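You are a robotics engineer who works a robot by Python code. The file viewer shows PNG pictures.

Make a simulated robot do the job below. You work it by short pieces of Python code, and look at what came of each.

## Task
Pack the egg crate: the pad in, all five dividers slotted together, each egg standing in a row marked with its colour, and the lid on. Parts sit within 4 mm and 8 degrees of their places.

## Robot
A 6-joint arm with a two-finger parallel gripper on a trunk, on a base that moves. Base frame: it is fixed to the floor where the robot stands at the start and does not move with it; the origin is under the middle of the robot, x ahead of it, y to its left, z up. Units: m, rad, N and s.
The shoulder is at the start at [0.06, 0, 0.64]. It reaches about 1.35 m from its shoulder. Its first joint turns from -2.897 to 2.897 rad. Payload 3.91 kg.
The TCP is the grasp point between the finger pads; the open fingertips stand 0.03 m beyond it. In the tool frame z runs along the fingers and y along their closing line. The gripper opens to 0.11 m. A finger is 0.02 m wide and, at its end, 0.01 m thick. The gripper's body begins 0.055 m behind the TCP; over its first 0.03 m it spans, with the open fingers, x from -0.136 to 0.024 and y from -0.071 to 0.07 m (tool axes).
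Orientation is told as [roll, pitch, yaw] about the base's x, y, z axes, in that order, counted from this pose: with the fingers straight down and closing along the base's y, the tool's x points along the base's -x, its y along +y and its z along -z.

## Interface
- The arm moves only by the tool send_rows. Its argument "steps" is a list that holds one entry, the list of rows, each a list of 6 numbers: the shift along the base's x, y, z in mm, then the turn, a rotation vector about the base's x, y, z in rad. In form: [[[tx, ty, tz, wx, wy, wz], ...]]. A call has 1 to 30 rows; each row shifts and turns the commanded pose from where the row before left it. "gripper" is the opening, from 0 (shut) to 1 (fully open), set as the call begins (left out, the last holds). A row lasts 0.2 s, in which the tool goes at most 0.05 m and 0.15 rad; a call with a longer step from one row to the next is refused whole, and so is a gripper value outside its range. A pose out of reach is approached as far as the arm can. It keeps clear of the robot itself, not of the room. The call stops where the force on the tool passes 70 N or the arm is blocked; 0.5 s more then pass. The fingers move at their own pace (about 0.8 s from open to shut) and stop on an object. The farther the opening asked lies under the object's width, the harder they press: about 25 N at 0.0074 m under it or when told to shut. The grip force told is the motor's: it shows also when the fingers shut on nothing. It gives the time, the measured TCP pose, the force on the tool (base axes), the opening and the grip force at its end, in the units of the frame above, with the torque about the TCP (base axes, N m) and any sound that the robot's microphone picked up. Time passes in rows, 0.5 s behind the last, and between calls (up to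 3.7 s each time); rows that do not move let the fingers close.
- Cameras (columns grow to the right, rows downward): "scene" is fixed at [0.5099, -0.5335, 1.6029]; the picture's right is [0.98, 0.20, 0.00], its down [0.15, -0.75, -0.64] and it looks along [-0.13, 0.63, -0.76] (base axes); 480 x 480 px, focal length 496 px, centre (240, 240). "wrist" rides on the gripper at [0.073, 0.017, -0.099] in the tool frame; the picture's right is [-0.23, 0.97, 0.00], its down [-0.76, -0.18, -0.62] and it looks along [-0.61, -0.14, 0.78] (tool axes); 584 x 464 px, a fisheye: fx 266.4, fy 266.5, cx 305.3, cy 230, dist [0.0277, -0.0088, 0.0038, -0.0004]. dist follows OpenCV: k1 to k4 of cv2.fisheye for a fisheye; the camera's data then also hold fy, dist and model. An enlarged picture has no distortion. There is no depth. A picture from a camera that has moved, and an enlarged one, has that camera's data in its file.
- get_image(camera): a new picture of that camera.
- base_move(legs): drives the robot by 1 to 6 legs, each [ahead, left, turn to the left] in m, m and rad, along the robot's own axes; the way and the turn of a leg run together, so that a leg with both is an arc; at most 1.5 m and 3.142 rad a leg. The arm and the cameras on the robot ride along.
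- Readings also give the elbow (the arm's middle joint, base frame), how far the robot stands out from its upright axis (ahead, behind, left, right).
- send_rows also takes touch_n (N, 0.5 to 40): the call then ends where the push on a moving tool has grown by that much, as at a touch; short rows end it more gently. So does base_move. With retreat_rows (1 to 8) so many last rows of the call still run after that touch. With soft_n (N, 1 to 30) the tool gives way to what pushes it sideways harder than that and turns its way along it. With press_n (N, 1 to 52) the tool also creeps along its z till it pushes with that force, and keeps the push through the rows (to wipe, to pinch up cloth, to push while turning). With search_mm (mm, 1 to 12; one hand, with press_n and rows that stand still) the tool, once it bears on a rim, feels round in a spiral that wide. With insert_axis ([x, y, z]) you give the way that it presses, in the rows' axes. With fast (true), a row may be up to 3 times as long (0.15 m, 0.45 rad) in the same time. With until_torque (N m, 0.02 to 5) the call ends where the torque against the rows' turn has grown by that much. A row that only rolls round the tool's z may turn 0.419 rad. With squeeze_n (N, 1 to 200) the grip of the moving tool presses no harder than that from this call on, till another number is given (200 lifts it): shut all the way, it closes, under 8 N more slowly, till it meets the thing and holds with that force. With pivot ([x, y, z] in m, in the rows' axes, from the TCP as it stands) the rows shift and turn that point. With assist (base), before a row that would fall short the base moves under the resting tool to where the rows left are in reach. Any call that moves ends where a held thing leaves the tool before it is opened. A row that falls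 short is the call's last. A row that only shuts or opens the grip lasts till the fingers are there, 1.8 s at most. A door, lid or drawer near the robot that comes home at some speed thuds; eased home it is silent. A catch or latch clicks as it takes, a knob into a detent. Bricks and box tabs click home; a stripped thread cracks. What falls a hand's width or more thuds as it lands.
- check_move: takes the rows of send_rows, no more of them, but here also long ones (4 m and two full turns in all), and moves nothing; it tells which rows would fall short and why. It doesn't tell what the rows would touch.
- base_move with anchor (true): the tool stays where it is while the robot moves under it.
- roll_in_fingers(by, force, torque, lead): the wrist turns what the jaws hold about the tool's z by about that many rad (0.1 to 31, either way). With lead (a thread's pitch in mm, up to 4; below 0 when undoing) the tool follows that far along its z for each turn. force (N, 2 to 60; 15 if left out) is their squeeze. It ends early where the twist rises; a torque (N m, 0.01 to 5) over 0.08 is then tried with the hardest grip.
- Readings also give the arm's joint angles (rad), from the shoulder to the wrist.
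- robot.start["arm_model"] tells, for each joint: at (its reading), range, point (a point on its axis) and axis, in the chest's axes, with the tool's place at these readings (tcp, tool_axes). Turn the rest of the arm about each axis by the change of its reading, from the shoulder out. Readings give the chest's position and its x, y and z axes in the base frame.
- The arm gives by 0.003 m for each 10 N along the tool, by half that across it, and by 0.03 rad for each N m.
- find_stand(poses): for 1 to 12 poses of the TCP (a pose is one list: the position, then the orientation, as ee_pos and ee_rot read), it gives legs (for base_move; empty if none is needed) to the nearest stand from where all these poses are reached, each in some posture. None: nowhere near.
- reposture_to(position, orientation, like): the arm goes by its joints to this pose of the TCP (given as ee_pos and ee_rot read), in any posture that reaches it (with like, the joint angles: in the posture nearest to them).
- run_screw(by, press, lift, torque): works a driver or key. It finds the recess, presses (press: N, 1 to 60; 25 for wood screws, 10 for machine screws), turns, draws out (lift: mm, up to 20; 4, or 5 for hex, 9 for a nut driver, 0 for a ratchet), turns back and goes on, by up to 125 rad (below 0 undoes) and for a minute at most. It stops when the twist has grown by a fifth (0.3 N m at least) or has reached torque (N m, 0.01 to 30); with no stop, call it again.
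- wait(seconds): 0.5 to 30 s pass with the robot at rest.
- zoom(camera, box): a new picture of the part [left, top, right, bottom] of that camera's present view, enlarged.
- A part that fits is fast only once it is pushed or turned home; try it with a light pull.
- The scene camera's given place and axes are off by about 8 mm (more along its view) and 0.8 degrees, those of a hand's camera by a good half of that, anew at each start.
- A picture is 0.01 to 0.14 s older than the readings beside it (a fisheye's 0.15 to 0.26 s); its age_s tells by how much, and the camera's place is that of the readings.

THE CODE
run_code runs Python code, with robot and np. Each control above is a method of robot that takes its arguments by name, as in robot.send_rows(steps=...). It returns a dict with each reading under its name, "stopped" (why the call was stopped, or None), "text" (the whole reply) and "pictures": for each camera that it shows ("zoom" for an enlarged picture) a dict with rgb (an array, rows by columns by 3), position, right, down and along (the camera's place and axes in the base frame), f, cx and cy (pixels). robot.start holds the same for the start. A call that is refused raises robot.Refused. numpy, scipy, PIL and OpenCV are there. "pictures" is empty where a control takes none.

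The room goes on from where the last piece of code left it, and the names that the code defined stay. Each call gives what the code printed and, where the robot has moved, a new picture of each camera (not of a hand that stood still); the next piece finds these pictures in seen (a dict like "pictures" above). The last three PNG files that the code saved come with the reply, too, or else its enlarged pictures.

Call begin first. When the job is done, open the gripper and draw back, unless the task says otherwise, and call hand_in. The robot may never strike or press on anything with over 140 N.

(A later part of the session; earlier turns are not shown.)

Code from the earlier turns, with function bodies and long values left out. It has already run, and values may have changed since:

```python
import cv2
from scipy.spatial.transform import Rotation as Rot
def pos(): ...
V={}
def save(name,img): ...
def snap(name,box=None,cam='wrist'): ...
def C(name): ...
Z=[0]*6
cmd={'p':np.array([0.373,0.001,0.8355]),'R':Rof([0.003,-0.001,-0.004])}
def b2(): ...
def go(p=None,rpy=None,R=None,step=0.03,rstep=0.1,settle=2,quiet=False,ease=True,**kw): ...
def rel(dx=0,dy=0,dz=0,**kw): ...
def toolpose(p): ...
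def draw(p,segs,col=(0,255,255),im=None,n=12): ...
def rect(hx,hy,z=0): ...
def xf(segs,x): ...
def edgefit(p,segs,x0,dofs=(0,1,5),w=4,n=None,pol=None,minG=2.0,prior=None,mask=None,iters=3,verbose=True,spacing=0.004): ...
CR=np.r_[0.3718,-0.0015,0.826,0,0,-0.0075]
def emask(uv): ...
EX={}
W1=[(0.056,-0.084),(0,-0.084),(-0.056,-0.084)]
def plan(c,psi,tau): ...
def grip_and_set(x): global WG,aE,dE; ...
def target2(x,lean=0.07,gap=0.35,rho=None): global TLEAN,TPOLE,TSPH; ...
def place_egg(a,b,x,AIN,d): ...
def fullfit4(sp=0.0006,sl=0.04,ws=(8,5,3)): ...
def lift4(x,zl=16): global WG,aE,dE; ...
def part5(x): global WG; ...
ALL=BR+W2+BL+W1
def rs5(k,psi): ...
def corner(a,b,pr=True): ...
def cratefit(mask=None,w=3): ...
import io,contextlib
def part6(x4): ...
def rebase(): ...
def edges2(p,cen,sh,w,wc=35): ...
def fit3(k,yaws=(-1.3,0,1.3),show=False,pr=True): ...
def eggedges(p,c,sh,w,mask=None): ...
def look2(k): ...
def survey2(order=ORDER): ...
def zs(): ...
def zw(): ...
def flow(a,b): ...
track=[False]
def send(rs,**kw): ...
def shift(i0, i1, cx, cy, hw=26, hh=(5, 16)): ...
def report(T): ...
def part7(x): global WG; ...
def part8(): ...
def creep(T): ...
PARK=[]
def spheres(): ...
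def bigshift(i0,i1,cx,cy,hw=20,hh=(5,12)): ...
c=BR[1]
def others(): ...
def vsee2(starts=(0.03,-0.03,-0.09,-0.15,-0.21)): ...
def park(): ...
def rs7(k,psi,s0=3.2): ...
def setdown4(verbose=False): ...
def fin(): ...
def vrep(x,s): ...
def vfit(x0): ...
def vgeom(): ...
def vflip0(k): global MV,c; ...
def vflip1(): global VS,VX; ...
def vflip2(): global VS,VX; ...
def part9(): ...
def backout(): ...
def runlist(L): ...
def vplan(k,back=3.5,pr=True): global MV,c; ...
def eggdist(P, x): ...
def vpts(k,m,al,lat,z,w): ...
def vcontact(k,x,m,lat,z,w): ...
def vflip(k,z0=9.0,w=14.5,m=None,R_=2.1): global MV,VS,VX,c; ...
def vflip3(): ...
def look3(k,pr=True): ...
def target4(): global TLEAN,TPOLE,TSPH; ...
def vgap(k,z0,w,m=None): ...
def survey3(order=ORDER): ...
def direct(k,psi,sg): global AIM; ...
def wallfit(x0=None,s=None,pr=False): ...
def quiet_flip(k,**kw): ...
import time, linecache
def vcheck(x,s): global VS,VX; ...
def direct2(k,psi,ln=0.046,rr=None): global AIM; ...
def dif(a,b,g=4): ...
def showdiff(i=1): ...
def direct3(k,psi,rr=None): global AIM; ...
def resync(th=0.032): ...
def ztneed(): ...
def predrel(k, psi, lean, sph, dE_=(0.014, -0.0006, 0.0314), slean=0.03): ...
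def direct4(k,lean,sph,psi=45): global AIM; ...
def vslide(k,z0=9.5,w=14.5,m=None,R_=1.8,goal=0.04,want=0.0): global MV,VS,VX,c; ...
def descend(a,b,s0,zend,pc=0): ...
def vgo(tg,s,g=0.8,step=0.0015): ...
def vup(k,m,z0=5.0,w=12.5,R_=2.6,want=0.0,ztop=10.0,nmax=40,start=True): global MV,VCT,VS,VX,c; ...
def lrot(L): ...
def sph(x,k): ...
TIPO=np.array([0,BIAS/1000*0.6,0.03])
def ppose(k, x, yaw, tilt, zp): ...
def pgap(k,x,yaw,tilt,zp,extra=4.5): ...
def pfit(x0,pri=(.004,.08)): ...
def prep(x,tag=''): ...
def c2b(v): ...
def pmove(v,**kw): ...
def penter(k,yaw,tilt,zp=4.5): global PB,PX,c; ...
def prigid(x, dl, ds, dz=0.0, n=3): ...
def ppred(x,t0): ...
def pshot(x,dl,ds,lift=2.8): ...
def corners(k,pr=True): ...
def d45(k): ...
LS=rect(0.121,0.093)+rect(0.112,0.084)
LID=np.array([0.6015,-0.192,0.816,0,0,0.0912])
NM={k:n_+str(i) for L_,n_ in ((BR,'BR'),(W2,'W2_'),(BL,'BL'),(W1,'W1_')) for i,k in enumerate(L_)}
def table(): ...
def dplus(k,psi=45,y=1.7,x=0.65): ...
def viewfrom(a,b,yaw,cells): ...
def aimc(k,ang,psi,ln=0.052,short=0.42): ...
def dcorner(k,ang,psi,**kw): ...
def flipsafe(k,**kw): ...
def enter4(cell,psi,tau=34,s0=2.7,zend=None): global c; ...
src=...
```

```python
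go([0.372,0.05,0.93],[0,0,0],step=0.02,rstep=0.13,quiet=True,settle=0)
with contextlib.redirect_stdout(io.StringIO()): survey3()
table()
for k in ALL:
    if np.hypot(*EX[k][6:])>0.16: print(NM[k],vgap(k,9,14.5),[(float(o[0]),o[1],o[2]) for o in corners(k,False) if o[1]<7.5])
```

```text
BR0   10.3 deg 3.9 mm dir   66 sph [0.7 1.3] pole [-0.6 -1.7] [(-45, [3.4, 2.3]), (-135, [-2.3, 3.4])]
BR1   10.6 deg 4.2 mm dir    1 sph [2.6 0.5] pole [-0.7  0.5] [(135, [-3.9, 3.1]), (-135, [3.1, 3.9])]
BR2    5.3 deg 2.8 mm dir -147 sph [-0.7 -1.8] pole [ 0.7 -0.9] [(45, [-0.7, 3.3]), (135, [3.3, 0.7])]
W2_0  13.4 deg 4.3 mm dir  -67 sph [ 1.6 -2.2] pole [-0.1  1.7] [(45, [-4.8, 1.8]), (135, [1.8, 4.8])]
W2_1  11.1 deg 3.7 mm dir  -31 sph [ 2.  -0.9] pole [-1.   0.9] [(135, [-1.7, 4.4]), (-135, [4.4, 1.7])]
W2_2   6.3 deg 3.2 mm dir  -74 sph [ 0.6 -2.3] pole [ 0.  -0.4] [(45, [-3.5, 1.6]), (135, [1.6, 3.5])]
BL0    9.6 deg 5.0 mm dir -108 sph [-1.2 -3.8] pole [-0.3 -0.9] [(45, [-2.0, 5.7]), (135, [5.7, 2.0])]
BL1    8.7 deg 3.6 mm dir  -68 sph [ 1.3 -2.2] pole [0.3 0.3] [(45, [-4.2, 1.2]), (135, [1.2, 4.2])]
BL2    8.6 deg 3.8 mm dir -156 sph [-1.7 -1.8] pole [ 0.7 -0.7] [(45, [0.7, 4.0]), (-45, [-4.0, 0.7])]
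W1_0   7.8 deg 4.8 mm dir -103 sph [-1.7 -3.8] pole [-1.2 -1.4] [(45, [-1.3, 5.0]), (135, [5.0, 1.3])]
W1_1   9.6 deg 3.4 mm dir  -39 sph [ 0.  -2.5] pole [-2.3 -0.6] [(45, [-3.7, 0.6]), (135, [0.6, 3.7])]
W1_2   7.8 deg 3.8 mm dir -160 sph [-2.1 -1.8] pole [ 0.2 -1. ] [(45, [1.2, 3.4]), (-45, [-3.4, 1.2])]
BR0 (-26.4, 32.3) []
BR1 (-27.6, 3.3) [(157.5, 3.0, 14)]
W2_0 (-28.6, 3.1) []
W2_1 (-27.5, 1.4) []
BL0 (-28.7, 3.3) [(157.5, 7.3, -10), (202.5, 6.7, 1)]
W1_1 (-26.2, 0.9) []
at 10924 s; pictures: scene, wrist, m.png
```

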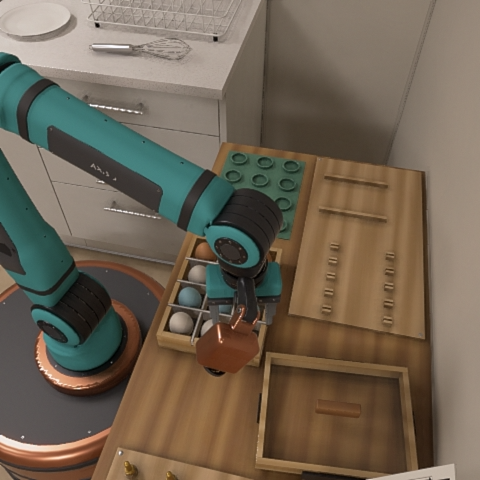

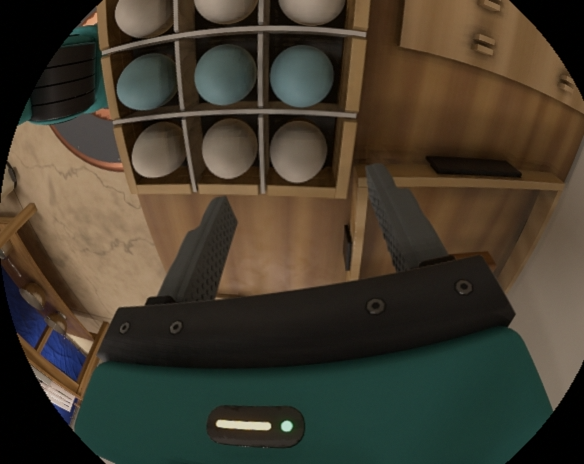

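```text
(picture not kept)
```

```python
go([0.43,-0.08,0.95],[0,0,0],step=0.02,rstep=0.13,quiet=True,settle=0)
go([0.6005,-0.192,0.95],[0,0,0.0912],step=0.025,gripper=0.36,quiet=True,settle=0)
go([0.6005,-0.192,0.895],step=0.012,settle=5)
def lidfit(x0,box=None,name='lid',dofs=(0,1,2,5),ws=(8,4),prior=(.01,.01,.005,.01,.01,.05),pr=True):
    p_=snap(name,box);x_=np.array(x0,float)
    def mk(uv): return np.ones(len(uv),bool) if box is not None else emask(uv)
    for w_ in ws: x_=edgefit(p_,LS,x_,dofs=dofs,w=w_,prior=list(prior),verbose=(pr and w_==ws[-1]),mask=mk)
    return x_
xl=lidfit(LID,ws=(5,3))
p_=C('lid');HS=rect(0.035,0.007,0.022)
hz=snap('hz',[240,70,370,230])
save('m',np.hstack([cv2.copyMakeBorder(draw(p_,xf(LS,xl)),0,120,0,0,0),draw(hz,xf(HS+rect(0.035,0.007,0.0),xl))]))
```

```text
t 10933.4 cmd [ 0.6005 -0.192   0.895 ] err [-1.6  1.6  3. ] rot [-0.001, 0.005, 0.087] F [0.04, -0.4, 0.15] T [0.0, 0.0, 0.0] w 0.0409 ff 0.1  
fit [ 0.6005 -0.1927  0.8169  0.      0.      0.0909] n 238 inl 229 med 0.24
at 10933 s; pictures: scene, wrist, m.png
```

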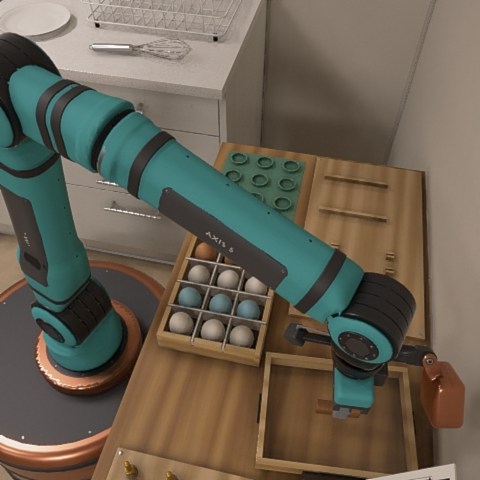

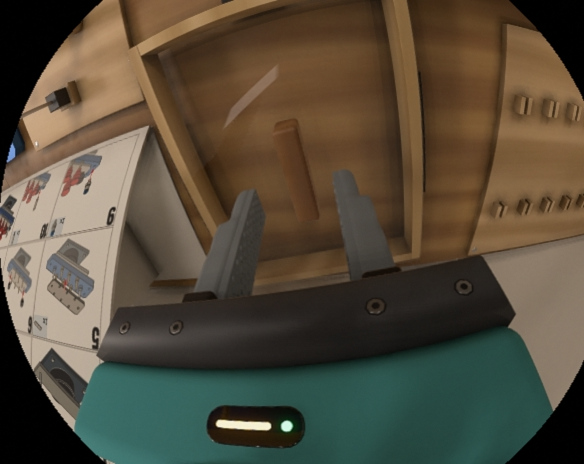

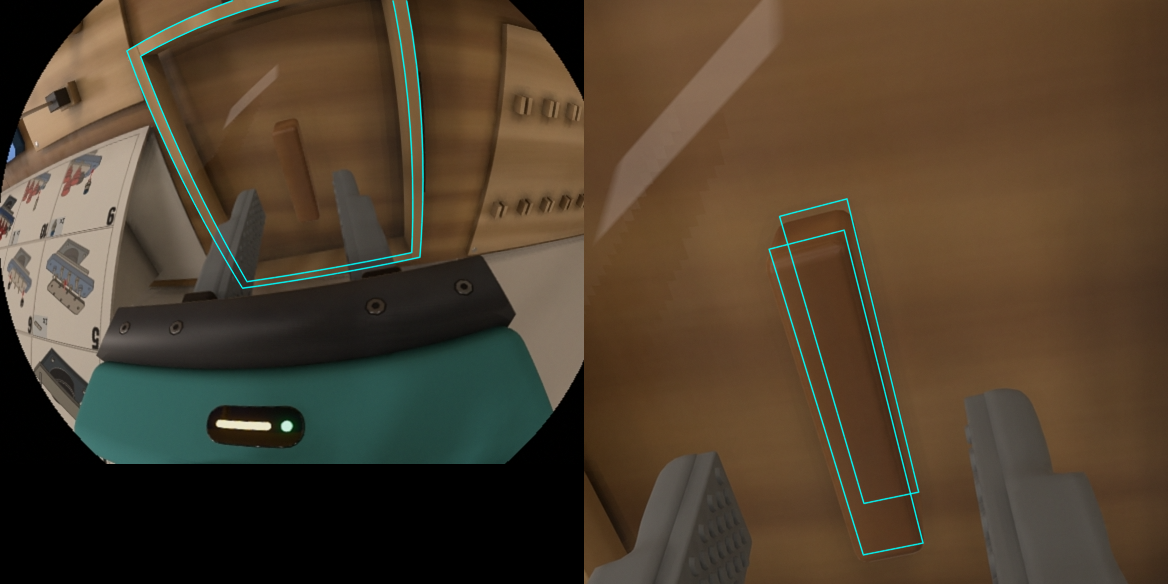

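```python
def toolnow(name='lid'): return toolpose(V[name])
for i in range(3):
    t,Rt=toolnow();tip=t+Rt@TIPO;e=(xl[:2]-tip[:2])*1000;print('tip',np.round(tip,4),'err',np.round(e,1))
    dz=(0.8245-tip[2])*1000
    if i==0: r=rel(e[0]*0.9,e[1]*0.9,dz+14,step=0.008,settle=4,quiet=True,touch_n=4)
    else: r=rel(e[0]*0.7,e[1]*0.7,dz*(0.85 if i==1 else 0.8),step=0.003,settle=4,quiet=True,touch_n=3,ease=False)
    if r['stopped']: print(r['stopped'],r['contact_force']);break
    xl=lidfit(xl,ws=(4,3))
t,Rt=toolnow();print('tip',np.round(t+Rt@TIPO,4),xl);b2()
```

```text
tip [ 0.5972 -0.1922  0.8682] err [ 3.3 -0.5]
fit [ 0.6012 -0.1933  0.8165  0.      0.      0.0925] n 204 inl 196 med 0.23
tip [ 0.6014 -0.1917  0.8384] err [-0.2 -1.6]
fit [ 0.6026 -0.1928  0.8158  0.      0.      0.0914] n 194 inl 185 med 0.24
tip [ 0.6018 -0.1927  0.8248] err [ 0.7 -0.1]
fit [ 0.6026 -0.1928  0.8158  0.      0.      0.0912] n 197 inl 186 med 0.24
tip [ 0.6018 -0.1927  0.8248] [ 0.6026 -0.1928  0.8158  0.      0.      0.0912]
t 10938.8 cmd [ 0.6039 -0.1936  0.8533] err [-2.5  3.   2.4] rot [-0.001, 0.005, 0.087] F [0.03, -0.05, -0.19] T [-0.01, 0.0, -0.03] w 0.0405 ff 0.0
at 10939 s; pictures: scene, wrist
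```

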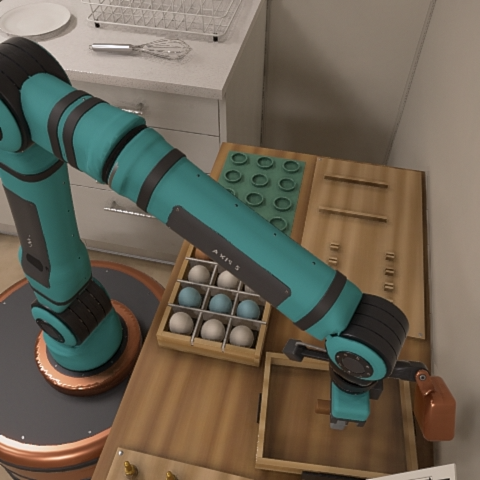

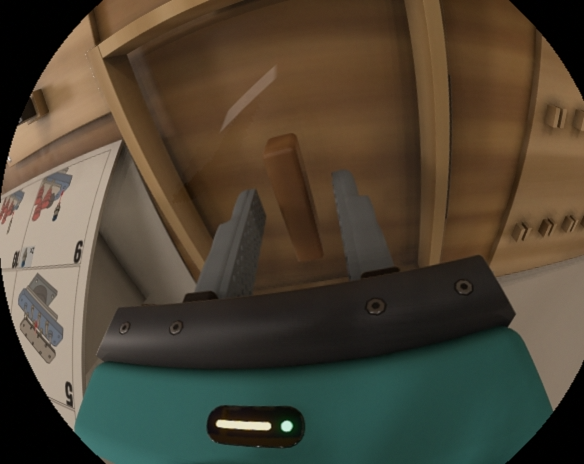

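```python
track[0]=False
r=send([Z]*7,gripper=0.0,squeeze_n=200); b2(); print(r['text'][:900])
if 0.006<r['grip_width']<0.02:
    r=rel(0,0,20,step=0.005,settle=4); print(r['text'][:900])
```

```text
t 10940.8 cmd [ 0.6039 -0.1936  0.8533] err [-2.   2.7  2.1] rot [-0.003, 0.006, 0.087] F [0.68, -0.48, 0.71] T [0.14, 0.05, -0.02] w 0.0156 ff 24.6  
t: 10940.8
ee_pos: [0.6019, -0.1909, 0.8554]
ee_rot: [-0.003, 0.006, 0.087]
contact_force: [1.5, -0.5, -0.1]
mean force: [0.68, -0.48, 0.71]
wrist_torque: [0.14, 0.05, -0.02]
grip_width: 0.0156
finger_force: 24.6
joint angles: [0.311, 0.082, 0.0, 1.876, -0.005, 1.182, -0.398]
elbow: [0.0985, -0.0303, 1.227]
joints allow a turn about the tool's z of: [3.316, -2.618]
robot x, y, heading: [-0.0499, 0.0041, -0.002]
stands out: [0.796, 0.305, 0.305, 0.305]
chest position: [0.0111, -0.0002, 0.6379]
chest axes: [[1.0, -0.0018, -0.0032], [0.0018, 1.0, 0.0008], [0.0032, -0.0008, 1.0]]
t 10943.1 cmd [ 0.6039 -0.1936  0.8733] err [-2.6  1.5  2.7] rot [-0.005, 0.006, 0.085] F [-0.13, -0.11, -2.99] T [-0.01, 0.0, -0.01] w 0.0156 ff 25.2  
t: 10943.1
ee_pos: [0.6013, -0.1921, 0.876]
ee_rot: [-0.005, 0.006, 0.085]
contact_force: [-0.3, -0.1, -1.7]
mean force: [-0.13, -0.11, -2.99]
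wrist_torque: [-0.01, 0.0, -0.01]
grip_width: 0.0156
finger_force: 25.2
joint angles: [0.311, 0.072, 0.0, 1.85, -0.007, 1.22, -0.396]
elbow: [0.0928, -0.0265, 1.2311]
joints allow a turn about the tool's z of: [3.316, -2.618]
robot x, y, heading: [-0.0499, 0.0041, -0.002]
stands out: [0.796, 0.305, 0.305, 0.305]
chest position: [0.0113, -0.0002, 0.6379]
chest axes: [[1.0, -0.0018, -0.0034], [0.0018, 1.0, 0.0008], [0.0034, -0.0008, 1.0]]
at 10943 s; pictures: scene, wrist
```

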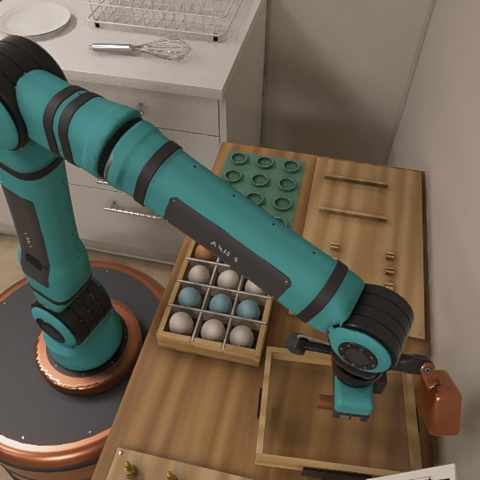

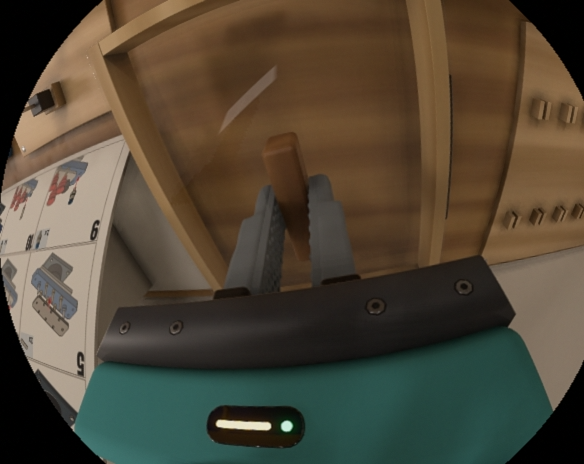

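```python
r=rel(0,0,90,step=0.012,settle=2)
x_h=xl.copy(); x_h[2]+=0.111
x_h=lidfit(x_h,dofs=(0,1,2,3,4,5),ws=(8,4,3),prior=(.005,.005,.003,.02,.02,.03))
tp,tR=toolnow('lid'); print(tp,pos())
Ll=dict(p=tR.T@(x_h[:3]-tp),R=tR.T@Rot.from_euler('xyz',x_h[3:6]).as_matrix()); print(Ll)
save('lidh',draw(V['lid'],xf(LS,x_h)))
print(robot.check_move(steps=[[[-150,100,0,0,0,0],[-83,90,0,0,0,1.475]]])['text'])
```

```text
t 10945.6 cmd [ 0.6039 -0.1936  0.9633] err [-2.9  3.2  0.7] rot [-0.005, 0.006, 0.085] F [0.13, 0.17, -2.75] T [-0.02, -0.02, 0.02] w 0.0156 ff 24.9  
fit [ 0.6004 -0.1937  0.9271  0.0144 -0.0019  0.0882] n 192 inl 188 med 0.2
[ 0.6007 -0.1921  0.9654] [ 0.601  -0.1904  0.964 ]
{'p': array([ 0.0002, -0.0014,  0.0383]), 'R': array([[-0.9999, -0.0003,  0.0079],
       [-0.0005,  0.9998, -0.019 ],
       [-0.0079, -0.0191, -0.9999]])}
every row is in reach
at 10946 s; pictures: scene, wrist, lidh.png
```

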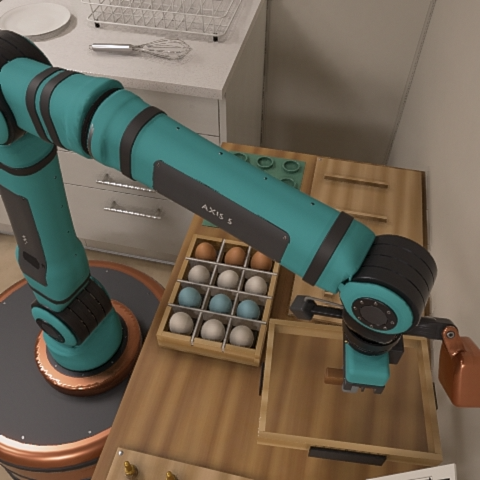

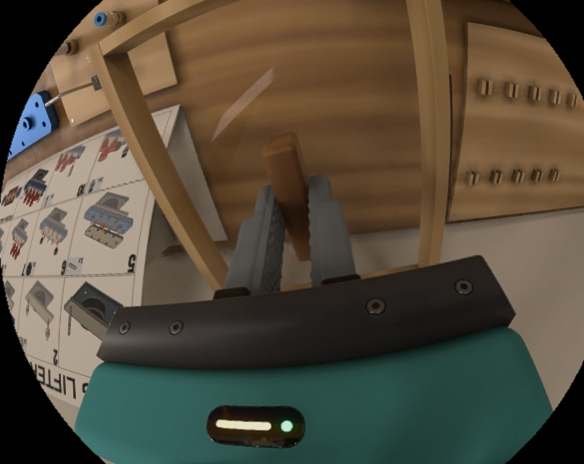

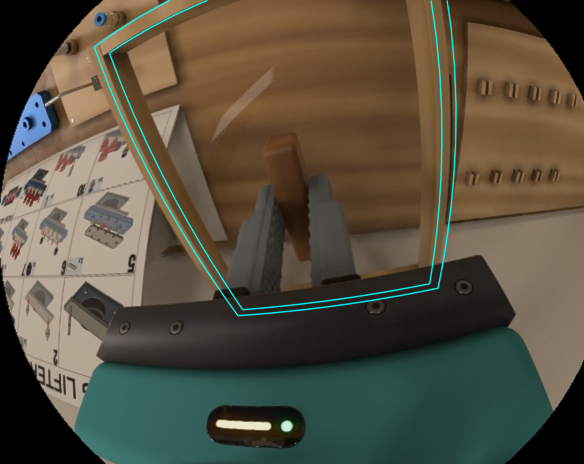

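```python
go([0.50,-0.11,0.9633],step=0.02,settle=0,quiet=True)
go([0.3719,-0.0032,0.9633],rpy=[0,0,1.566],step=0.02,rstep=0.08,settle=4)
p_=snap('lid'); tp,tR=toolnow('lid')
def lidpred():
    tp,tR=toolnow('lid'); return np.r_[tp+tR@Ll['p'],Rot.from_matrix(tR@Ll['R']).as_euler('xyz')]
x_h=lidpred(); print(x_h)
im=draw(V['lid'],xf(LS,x_h))
save('lidh',cv2.resize(im,None,fx=2,fy=2,interpolation=cv2.INTER_CUBIC))
save('lidraw',cv2.resize(V['lid']['rgb'],None,fx=2,fy=2,interpolation=cv2.INTER_CUBIC))
```

```text
t 10953.6 cmd [ 0.3719 -0.0032  0.9633] err [-1.3  2.1  3.3] rot [-0.008, 0.004, 1.568] F [0.18, -0.03, -3.18] T [0.04, 0.03, -0.01] w 0.0156 ff 25.2  
[ 0.3717 -0.0027  0.9267  0.0128 -0.0029  1.5682]
at 10954 s; pictures: scene, wrist, lidh.png, lidraw.png
```

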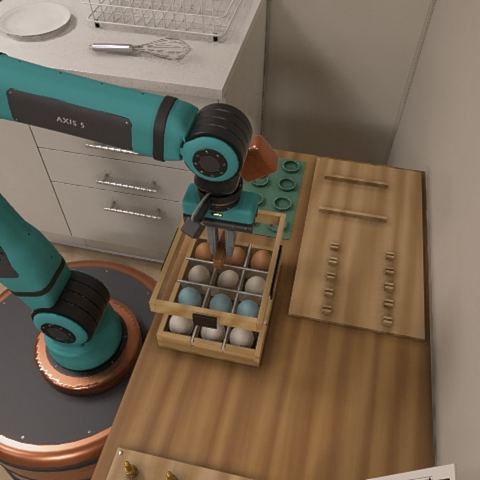

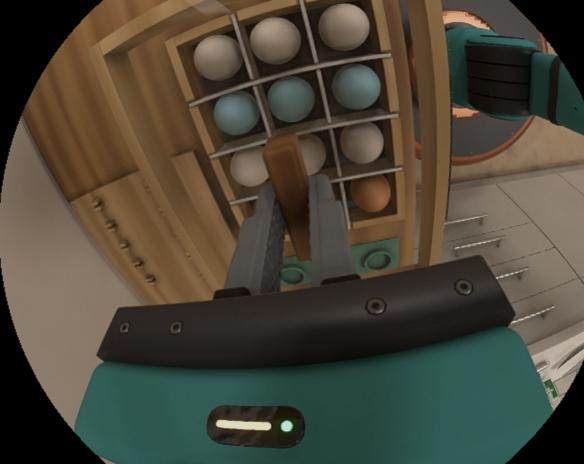

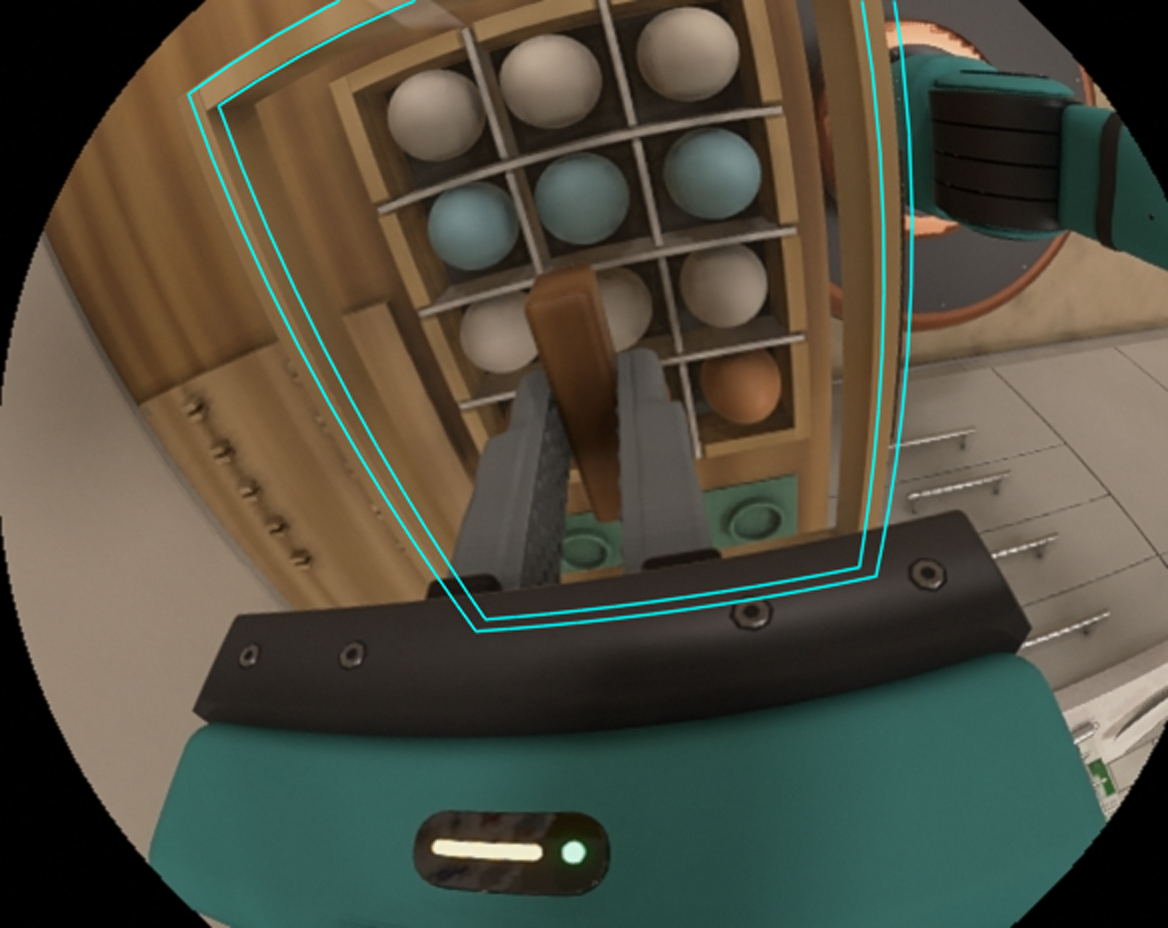

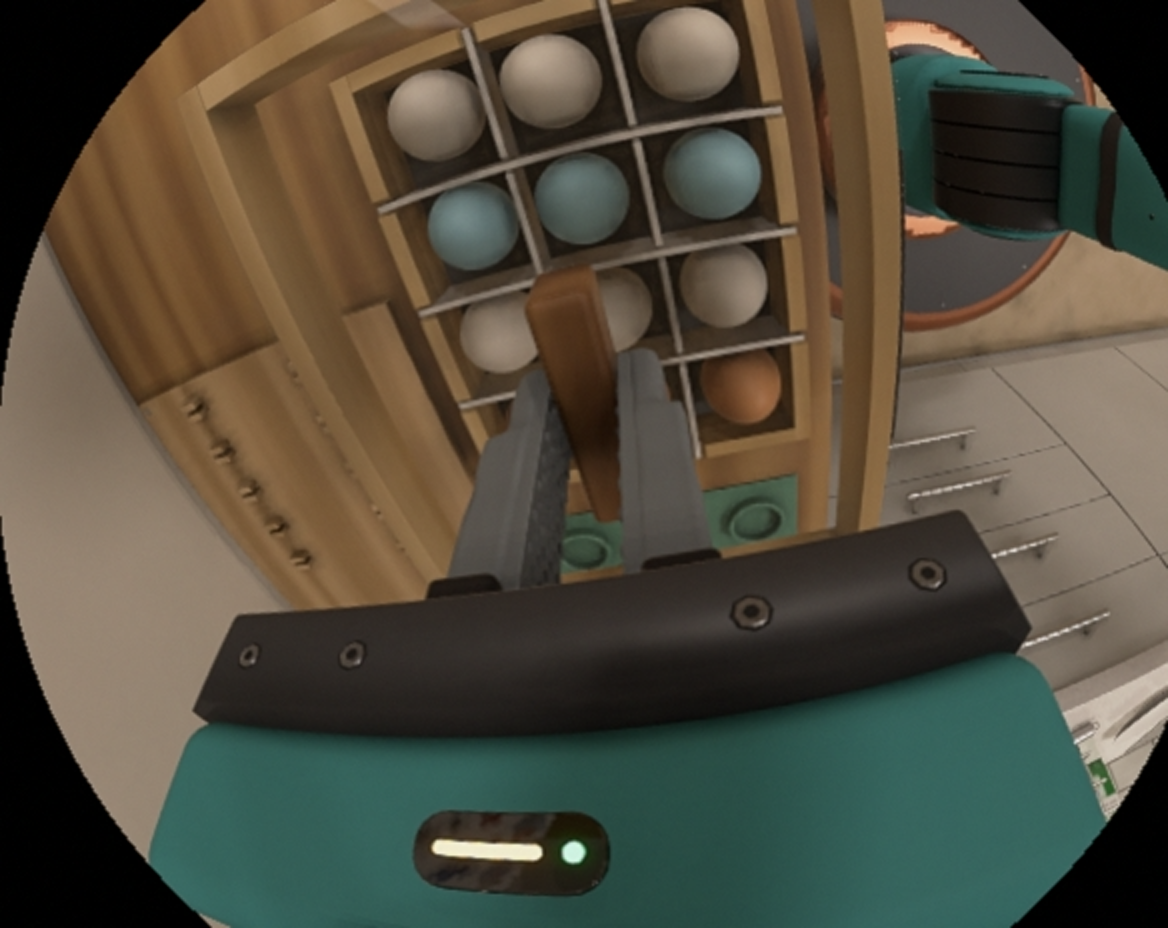

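```python
p_=C('lid')
print(V['lid'].keys())
x1=x_h.copy()
for dx in (0.0,0.002,0.004):
    x0=x_h.copy(); x0[0]+=dx
    x1=x0
    for w_ in (5,3): x1=edgefit(p_,LS,x1,dofs=(0,1,2,3,4,5),w=w_,prior=[.005,.005,.003,.02,.02,.03],mask=emask,verbose=(w_==3))
im=draw(p_,xf(LS,x_h)); im=draw(p_,xf(LS,x1),col=(255,0,0),im=im)
im0=draw(V['lid'],xf(LS,x_h),col=(0,255,0),im=im)
save('lidh',cv2.resize(im,None,fx=2,fy=2,interpolation=cv2.INTER_CUBIC))
```

```text
dict_keys(['position', 'right', 'down', 'along', 'f', 'cx', 'cy', 'fy', 'dist', 'model', 'age_s', 'rgb', 'ee', 'R', 'cam'])
fit [ 0.3705 -0.0025  0.9263 -0.0048 -0.0022  1.5684] n 193 inl 188 med 0.23
fit [ 0.3705 -0.0025  0.9263 -0.0053 -0.0019  1.5684] n 194 inl 190 med 0.24
fit [ 0.3704 -0.0025  0.9263 -0.0061 -0.002   1.5686] n 194 inl 191 med 0.23
at 10954 s; pictures: lidh.png
```

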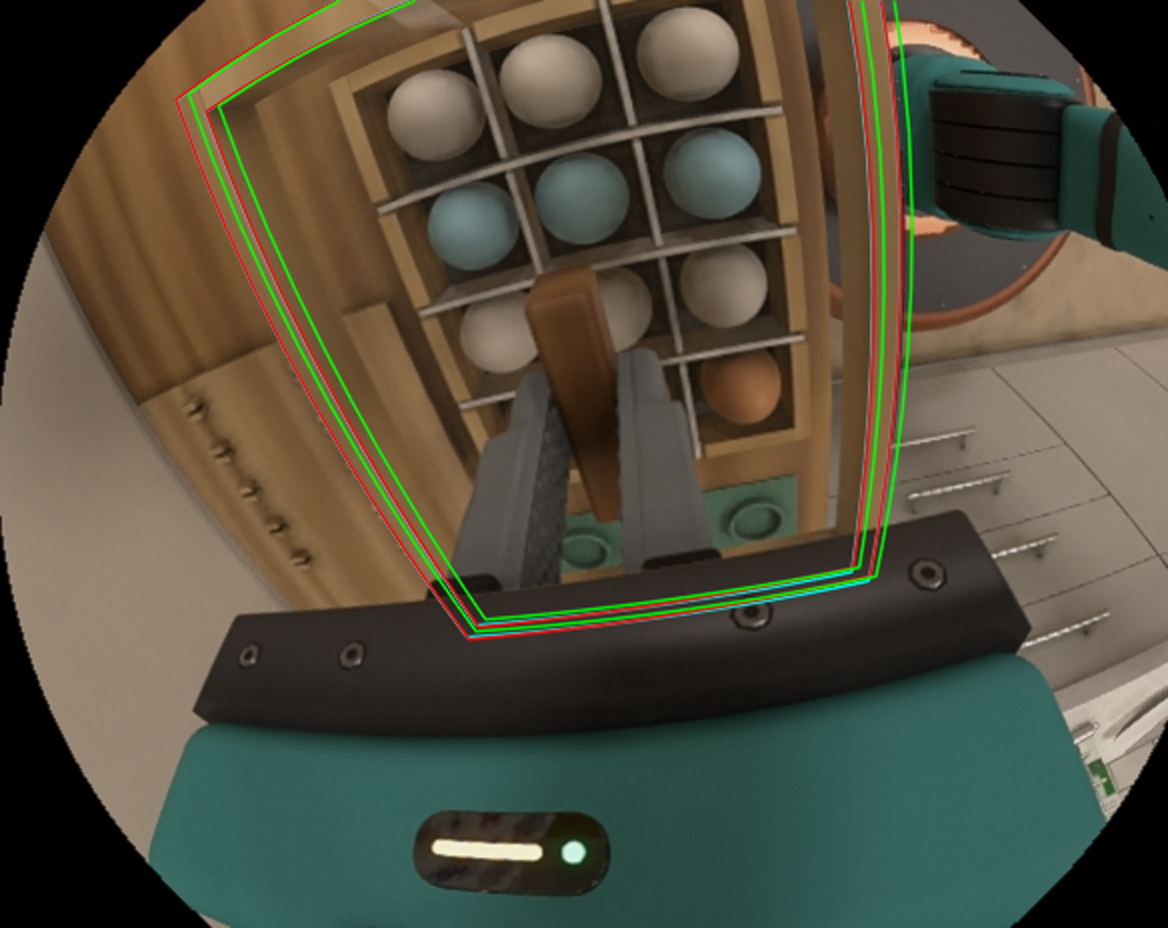

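```python
tp,tR=toolnow('lid')
Ll=dict(p=tR.T@(x1[:3]-tp),R=tR.T@Rot.from_euler('xyz',x1[3:6]).as_matrix()); print(Ll)
def both(pr=True):
    snap('lid'); V['al']=V['lid']
    x=lidpred(); p_=C('lid')
    for w_ in (4,2.5): x=edgefit(p_,LS,x,dofs=(0,1,2,3,4,5),w=w_,prior=[.003,.003,.001,.004,.004,.01],mask=emask,verbose=(pr and w_<3))
    c=cratefit()
    print('crate',c); print('lid-crate mm',np.round((x[:3]-c[:3])*1000,2),'yaw',round(x[5]-np.pi/2-c[5],4))
    return x,c
x,c=both()
dR=Rot.from_euler('z',np.pi/2+CR[5]).as_matrix()@Rot.from_euler('xyz',x[3:6]).as_matrix().T
print(Rot.from_matrix(dR).as_rotvec())
go(cmd['p']+[0,0,-0.040],R=dR@cmd['R'],step=0.006,settle=4)
x,c=both()
im=draw(C('lid'),xf(LS,x)); im=draw(C('lid'),xf([(np.array([-a[1],a[0],0]),np.array([-b[1],b[0],0])) for a,b in LS],c),col=(255,0,0),im=im)
save('lidh',cv2.resize(im,None,fx=2,fy=2,interpolation=cv2.INTER_CUBIC))
save('sc',robot.zoom(camera='scene',box=[140,220,300,380])['pictures']['zoom']['rgb'])
```

```text
{'p': array([-0.    , -0.0001,  0.0387]), 'R': array([[-1.    , -0.0001,  0.007 ],
       [-0.0002,  1.    , -0.0002],
       [-0.0069, -0.0002, -1.    ]])}
fit [ 0.3704 -0.0025  0.9263 -0.0063 -0.0023  1.5684] n 195 inl 190 med 0.24
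crate [ 0.3705 -0.0033  0.8254 -0.0072  0.0004  0.0021]
lid-crate mm [ -0.04   0.83 100.97] yaw -0.0045
[-0.0023  0.0063 -0.0019]
t 10956.3 cmd [ 0.3719 -0.0032  0.9233] err [-2.   0.3  1.5] rot [0.003, 0.005, 1.568] F [-0.25, -0.02, -3.2] T [0.01, 0.0, 0.02] w 0.0156 ff 25.0  
fit [ 0.3704 -0.0029  0.8867  0.0017 -0.0001  1.5654] n 195 inl 191 med 0.23
Traceback (most recent call last):
  File "code407", line 14, in <module>
    x,c=both()
        ~~~~^^
  File "code407", line 7, in both
    c=cratefit()
  File "code164", line 13, in visible
    ce=e[:3]+axis_of(e)*hz+([0,0,0.004] if k==c else 0);v=CM-cam;L=np.linalg.norm(v,axis=1);v=v/L[:,None]
                                           ^^^^
ValueError: operands could not be broadcast together with shapes (6,) (2,)
at 10956 s; pictures: scene, wrist
```

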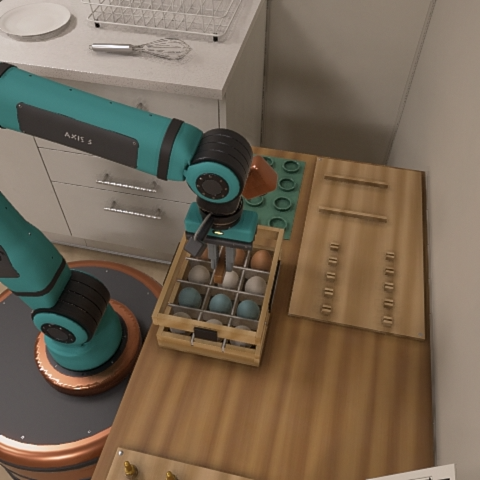

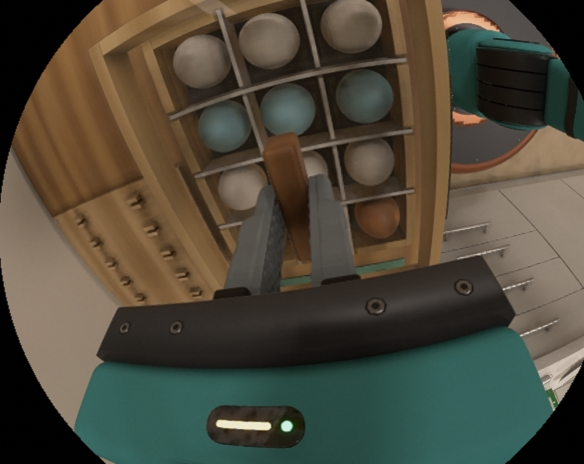

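```python
c=(0,0)
def both(pr=True):
    snap('lid'); V['al']=V['lid']
    x=lidpred(); p_=C('lid')
    for w_ in (4,2.5): x=edgefit(p_,LS,x,dofs=(0,1,2,3,4,5),w=w_,prior=[.003,.003,.001,.004,.004,.01],mask=emask,verbose=(pr and w_<3))
    cc=cratefit()
    try: ww=wallfit(x0=cc,pr=True)
    except Exception as e: ww=cc; print(e)
    print('crate',cc,ww[:6]); print('lid-crate mm',np.round((x[:3]-cc[:3])*1000,2),'yaw',round(x[5]-np.pi/2-cc[5],4),'| walls',np.round((x[:3]-ww[:3])*1000,2),round(x[5]-np.pi/2-ww[5],4))
    return x,cc
xL,xC=both()
CS=[(np.array([-a[1],a[0],0]),np.array([-b[1],b[0],0])) for a,b in LS]
im=draw(C('lid'),xf(LS,xL)); im=draw(C('lid'),xf(CS,xC),col=(255,0,0),im=im)
save('lidh',cv2.resize(im,None,fx=2,fy=2,interpolation=cv2.INTER_CUBIC))
save('sc',robot.zoom(camera='scene',box=[140,220,300,380])['pictures']['zoom']['rgb'])
save('sc2',robot.zoom(camera='scene',box=[170,305,250,385])['pictures']['zoom']['rgb'])
```

```text
fit [ 0.3703 -0.0029  0.8866  0.0007  0.0004  1.5652] n 195 inl 191 med 0.24
walls [-0.05 -0.65  0.06] [-0.0006  0.0024 -0.0084] div [ 0.93  0.3   0.39 -0.16  0.33] inl 261 275 555 576
crate [ 0.3711 -0.002   0.8262 -0.0074  0.0025 -0.0089] [ 0.371  -0.0027  0.8262 -0.0006  0.0024 -0.0084]
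lid-crate mm [-0.75 -0.85 60.42] yaw 0.0033 | walls [-0.7  -0.21 60.36] 0.0027
at 10956 s; pictures: lidh.png, sc.png, sc2.png
```

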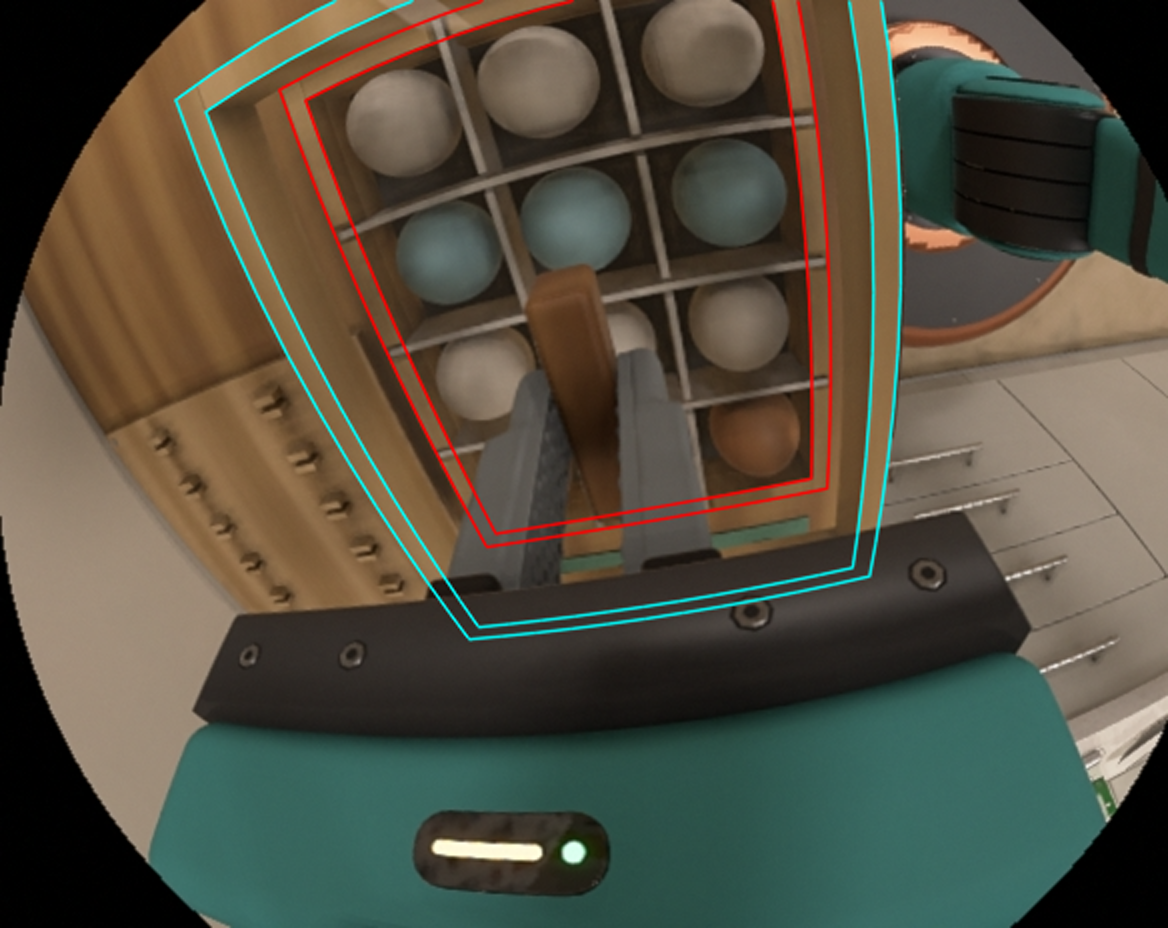

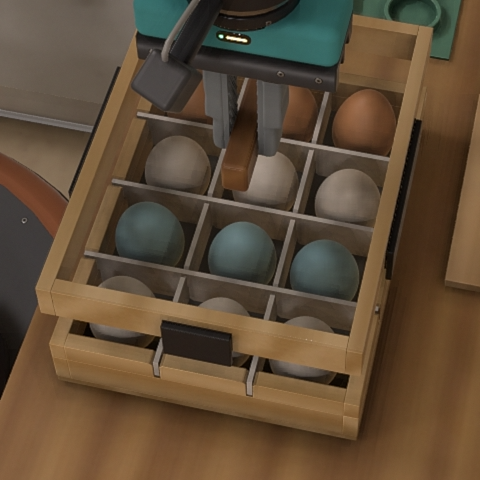

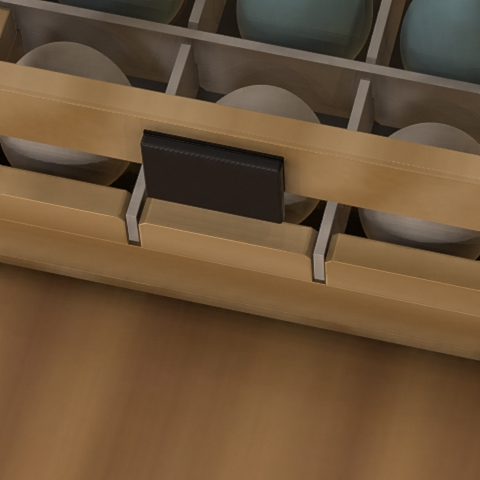

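```python
dR=Rot.from_euler('z',-0.002).as_matrix()
r=go(cmd['p']+[0.0005,0.0003,-0.019],R=dR@cmd['R'],step=0.004,settle=4,touch_n=2.5)
xL,xC=both()
save('sc',robot.zoom(camera='scene',box=[140,220,300,380])['pictures']['zoom']['rgb'])
save('sc2',robot.zoom(camera='scene',box=[170,305,250,385])['pictures']['zoom']['rgb'])
```

```text
t 10958.7 cmd [ 0.3724 -0.0029  0.9043] err [-2.3 -1.6  1.6] rot [0.004, 0.007, 1.558] F [0.07, 0.22, -2.99] T [0.05, 0.02, 0.0] w 0.0156 ff 24.9  
fit [ 0.371  -0.0022  0.8668  0.003  -0.001   1.5569] n 194 inl 192 med 0.22
walls [-0.63 -0.52 -0.09] [ 0.0041 -0.019  -0.009 ] div [0.69 0.52 0.61 0.61 0.94] inl 147 188 411 474
crate [ 0.3711 -0.0014  0.8255 -0.0086 -0.0026 -0.007 ] [ 0.3705 -0.0019  0.8254  0.0041 -0.019  -0.009 ]
lid-crate mm [-0.16 -0.75 41.28] yaw -0.0068 | walls [ 0.47 -0.23 41.36] -0.0049
at 10959 s; pictures: scene, wrist, sc.png, sc2.png
```

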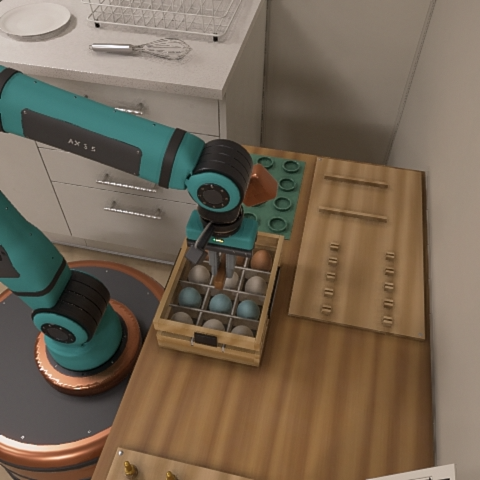

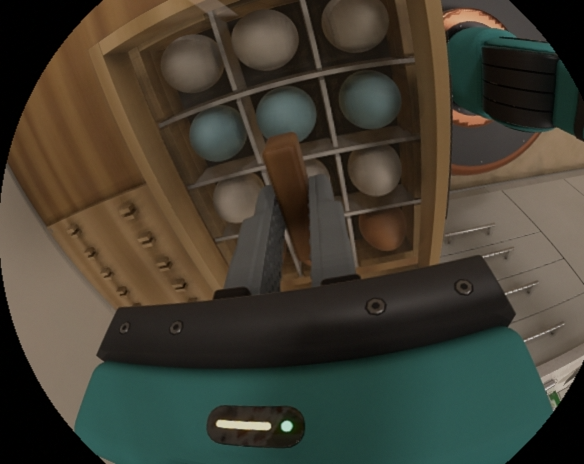

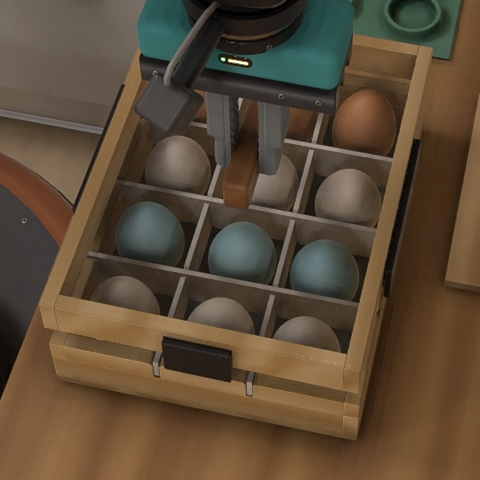

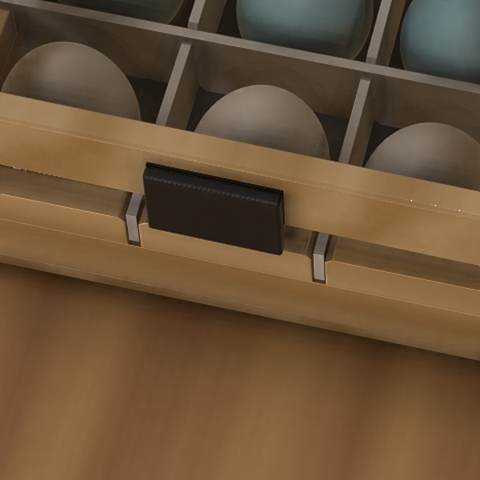

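```python
z0=pos()[2]
PARK.append(zs()) if isinstance(PARK[-1],dict) else None
r=send([[0,0.02,-1.2,0,0,0.0003]]*8+[Z]*3,touch_n=2.0); b2(); print(r['stopped'],(pos()[2]-z0)*1000)
xL,xC=both()
save('sc2',robot.zoom(camera='scene',box=[170,305,250,385])['pictures']['zoom']['rgb'])
```

```text
t 10961.1 cmd [ 0.3724 -0.0027  0.8947] err [-1.2 -0.2  1. ] rot [0.006, 0.007, 1.558] F [0.05, -0.36, -3.1] T [0.02, -0.02, 0.03] w 0.0156 ff 24.9  
None -10.199999999999987
fit [ 0.3712 -0.0021  0.857   0.0053 -0.0022  1.5572] n 194 inl 193 med 0.23
walls [ 3.95 -1.43  0.76] [ 0.0132  0.0164 -0.0058] div [ 1.42  0.12 -1.28 -4.07 -3.81] inl 89 159 368 442
crate [ 0.3705 -0.0018  0.8263 -0.0016 -0.023  -0.009 ] [ 0.3744 -0.0032  0.827   0.0132  0.0164 -0.0058]
lid-crate mm [ 0.73 -0.34 30.78] yaw -0.0046 | walls [-3.23  1.08 30.02] -0.0078
at 10961 s; pictures: scene, wrist, sc2.png
```

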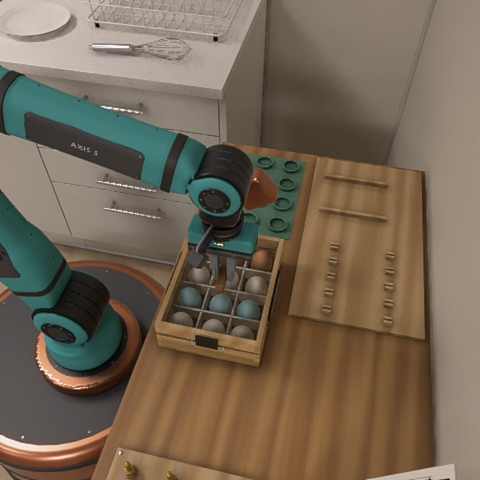

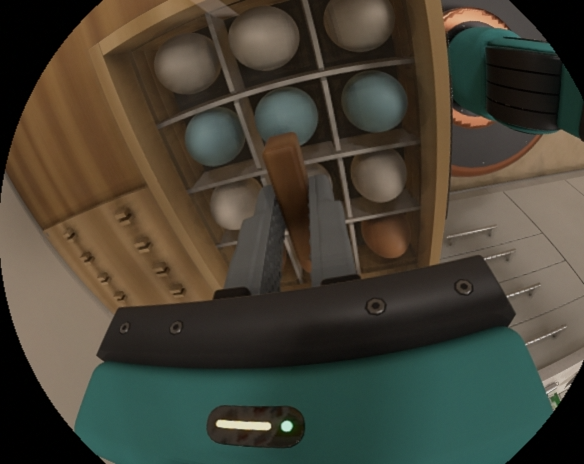

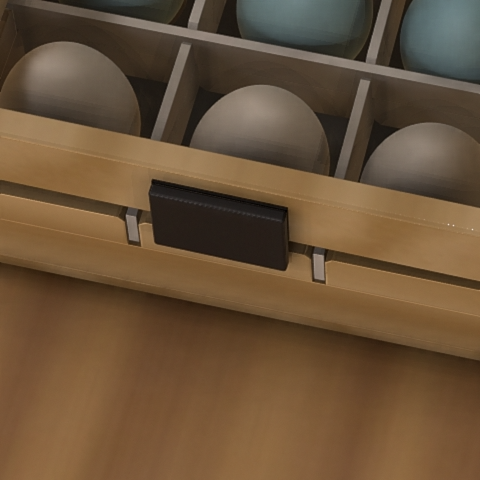

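```python
z0=pos()[2]
r=send([[0,0,-1.0,0,0,0]]*12+[Z]*2,touch_n=3.0); b2(); print(r['stopped'],(pos()[2]-z0)*1000); print(r['text'][:400])
snap('lid'); x_=lidpred()
for w_ in (4,2.5): x_=edgefit(C('lid'),LS,x_,dofs=(0,1,2,3,4,5),w=w_,prior=[.003,.003,.001,.004,.004,.01],mask=emask,verbose=(w_<3))
save('sc',robot.zoom(camera='scene',box=[140,220,300,380])['pictures']['zoom']['rgb'])
save('sc2',robot.zoom(camera='scene',box=[170,305,250,385])['pictures']['zoom']['rgb'])
```

```text
t 10962.1 cmd [ 0.3724 -0.0027  0.8948] err [-0.8  2.5  0. ] rot [0.006, 0.007, 1.558] F [-1.1, -0.5, -3.0] T [0.03, 0.08, 0.0] w 0.0156 ff 24.9 STOP stopped in row 3: the force on the tool changed by as much as was asked; the commanded pose now lies on the row's line, as far along as the tool got 
stopped in row 3: the force on the tool changed by as much as was asked; the commanded pose now lies on the row's line, as far along as the tool got -0.9000000000000119
t: 10962.1
ee_pos: [0.3716, -0.0002, 0.8948]
ee_rot: [0.006, 0.007, 1.558]
contact_force: [-1.1, -0.5, -3.0]
wrist_torque: [0.03, 0.08, 0.0]
grip_width: 0.0156
finger_force: 24.9
joint angles: [0.0, -0.38, 0.0, 2.229, -0.005, 1.297, -1.559]
elbow: [-0.1681, 0.0007, 1.2092]
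joints allow a turn about the tool's z of: [4.538, -1.396]
robot x, y, heading: [-0.0499, 0.0041, -0.002]
stands out: [0.502, 
fit [ 0.3729 -0.0014  0.8556  0.0071 -0.0025  1.5591] n 196 inl 192 med 0.24
at 10962 s; pictures: scene, wrist, sc.png, sc2.png
```

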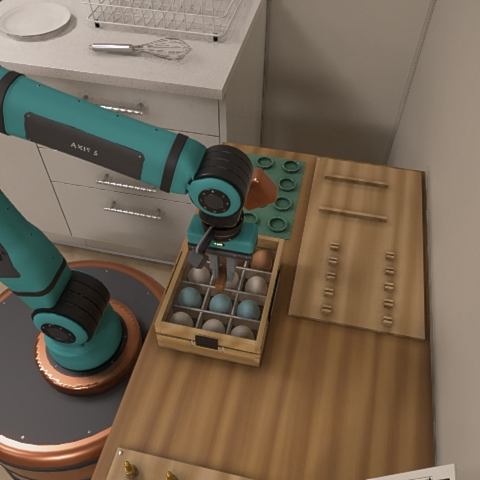

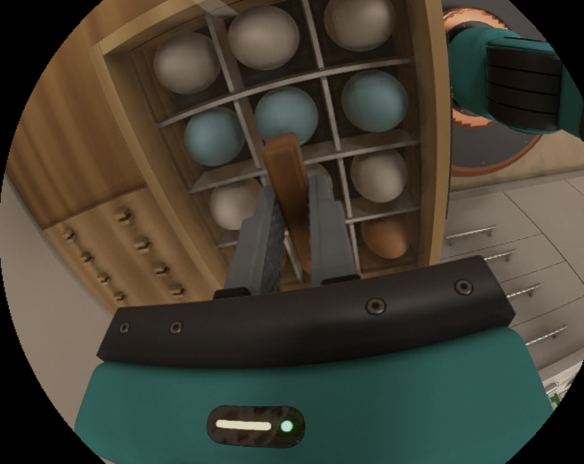

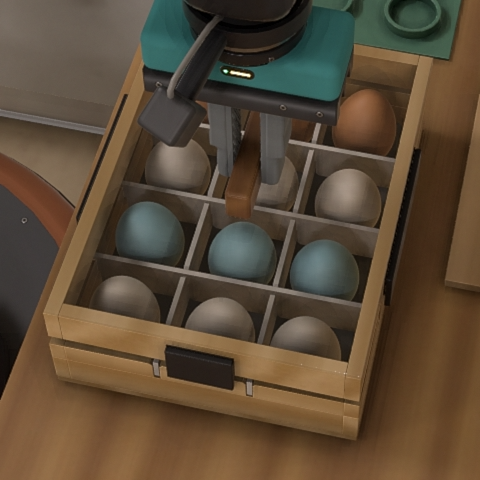

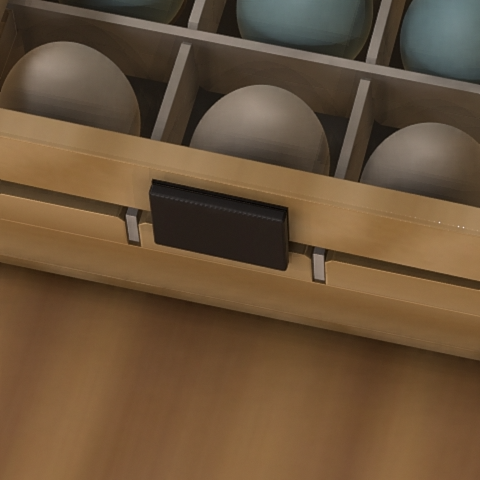

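```python
def sz(box): return robot.zoom(camera='scene',box=box)['pictures']['zoom']['rgb']
a1=sz([145,290,205,350]);a2=sz([225,310,285,370]);a3=sz([245,255,305,315]);a4=sz([150,240,210,300])
save('q',np.vstack([np.hstack([a4,a3]),np.hstack([a1,a2])]))
w=robot.wait(seconds=1.0); print(w['text'][:300])
```

```text
t: 10963.1
ee_pos: [0.3714, 0.0001, 0.8946]
ee_rot: [0.004, 0.007, 1.56]
contact_force: [0.9, -2.1, -3.1]
mean force: [-0.2, -1.51, -3.7]
wrist_torque: [-0.09, -0.01, 0.02]
grip_width: 0.0156
finger_force: 25.6
joint angles: [-0.003, -0.382, 0.0, 2.231, -0.009, 1.295, -1.557]
elbow: [-0.1689, -0.001
at 10963 s; pictures: scene, wrist, q.png
```

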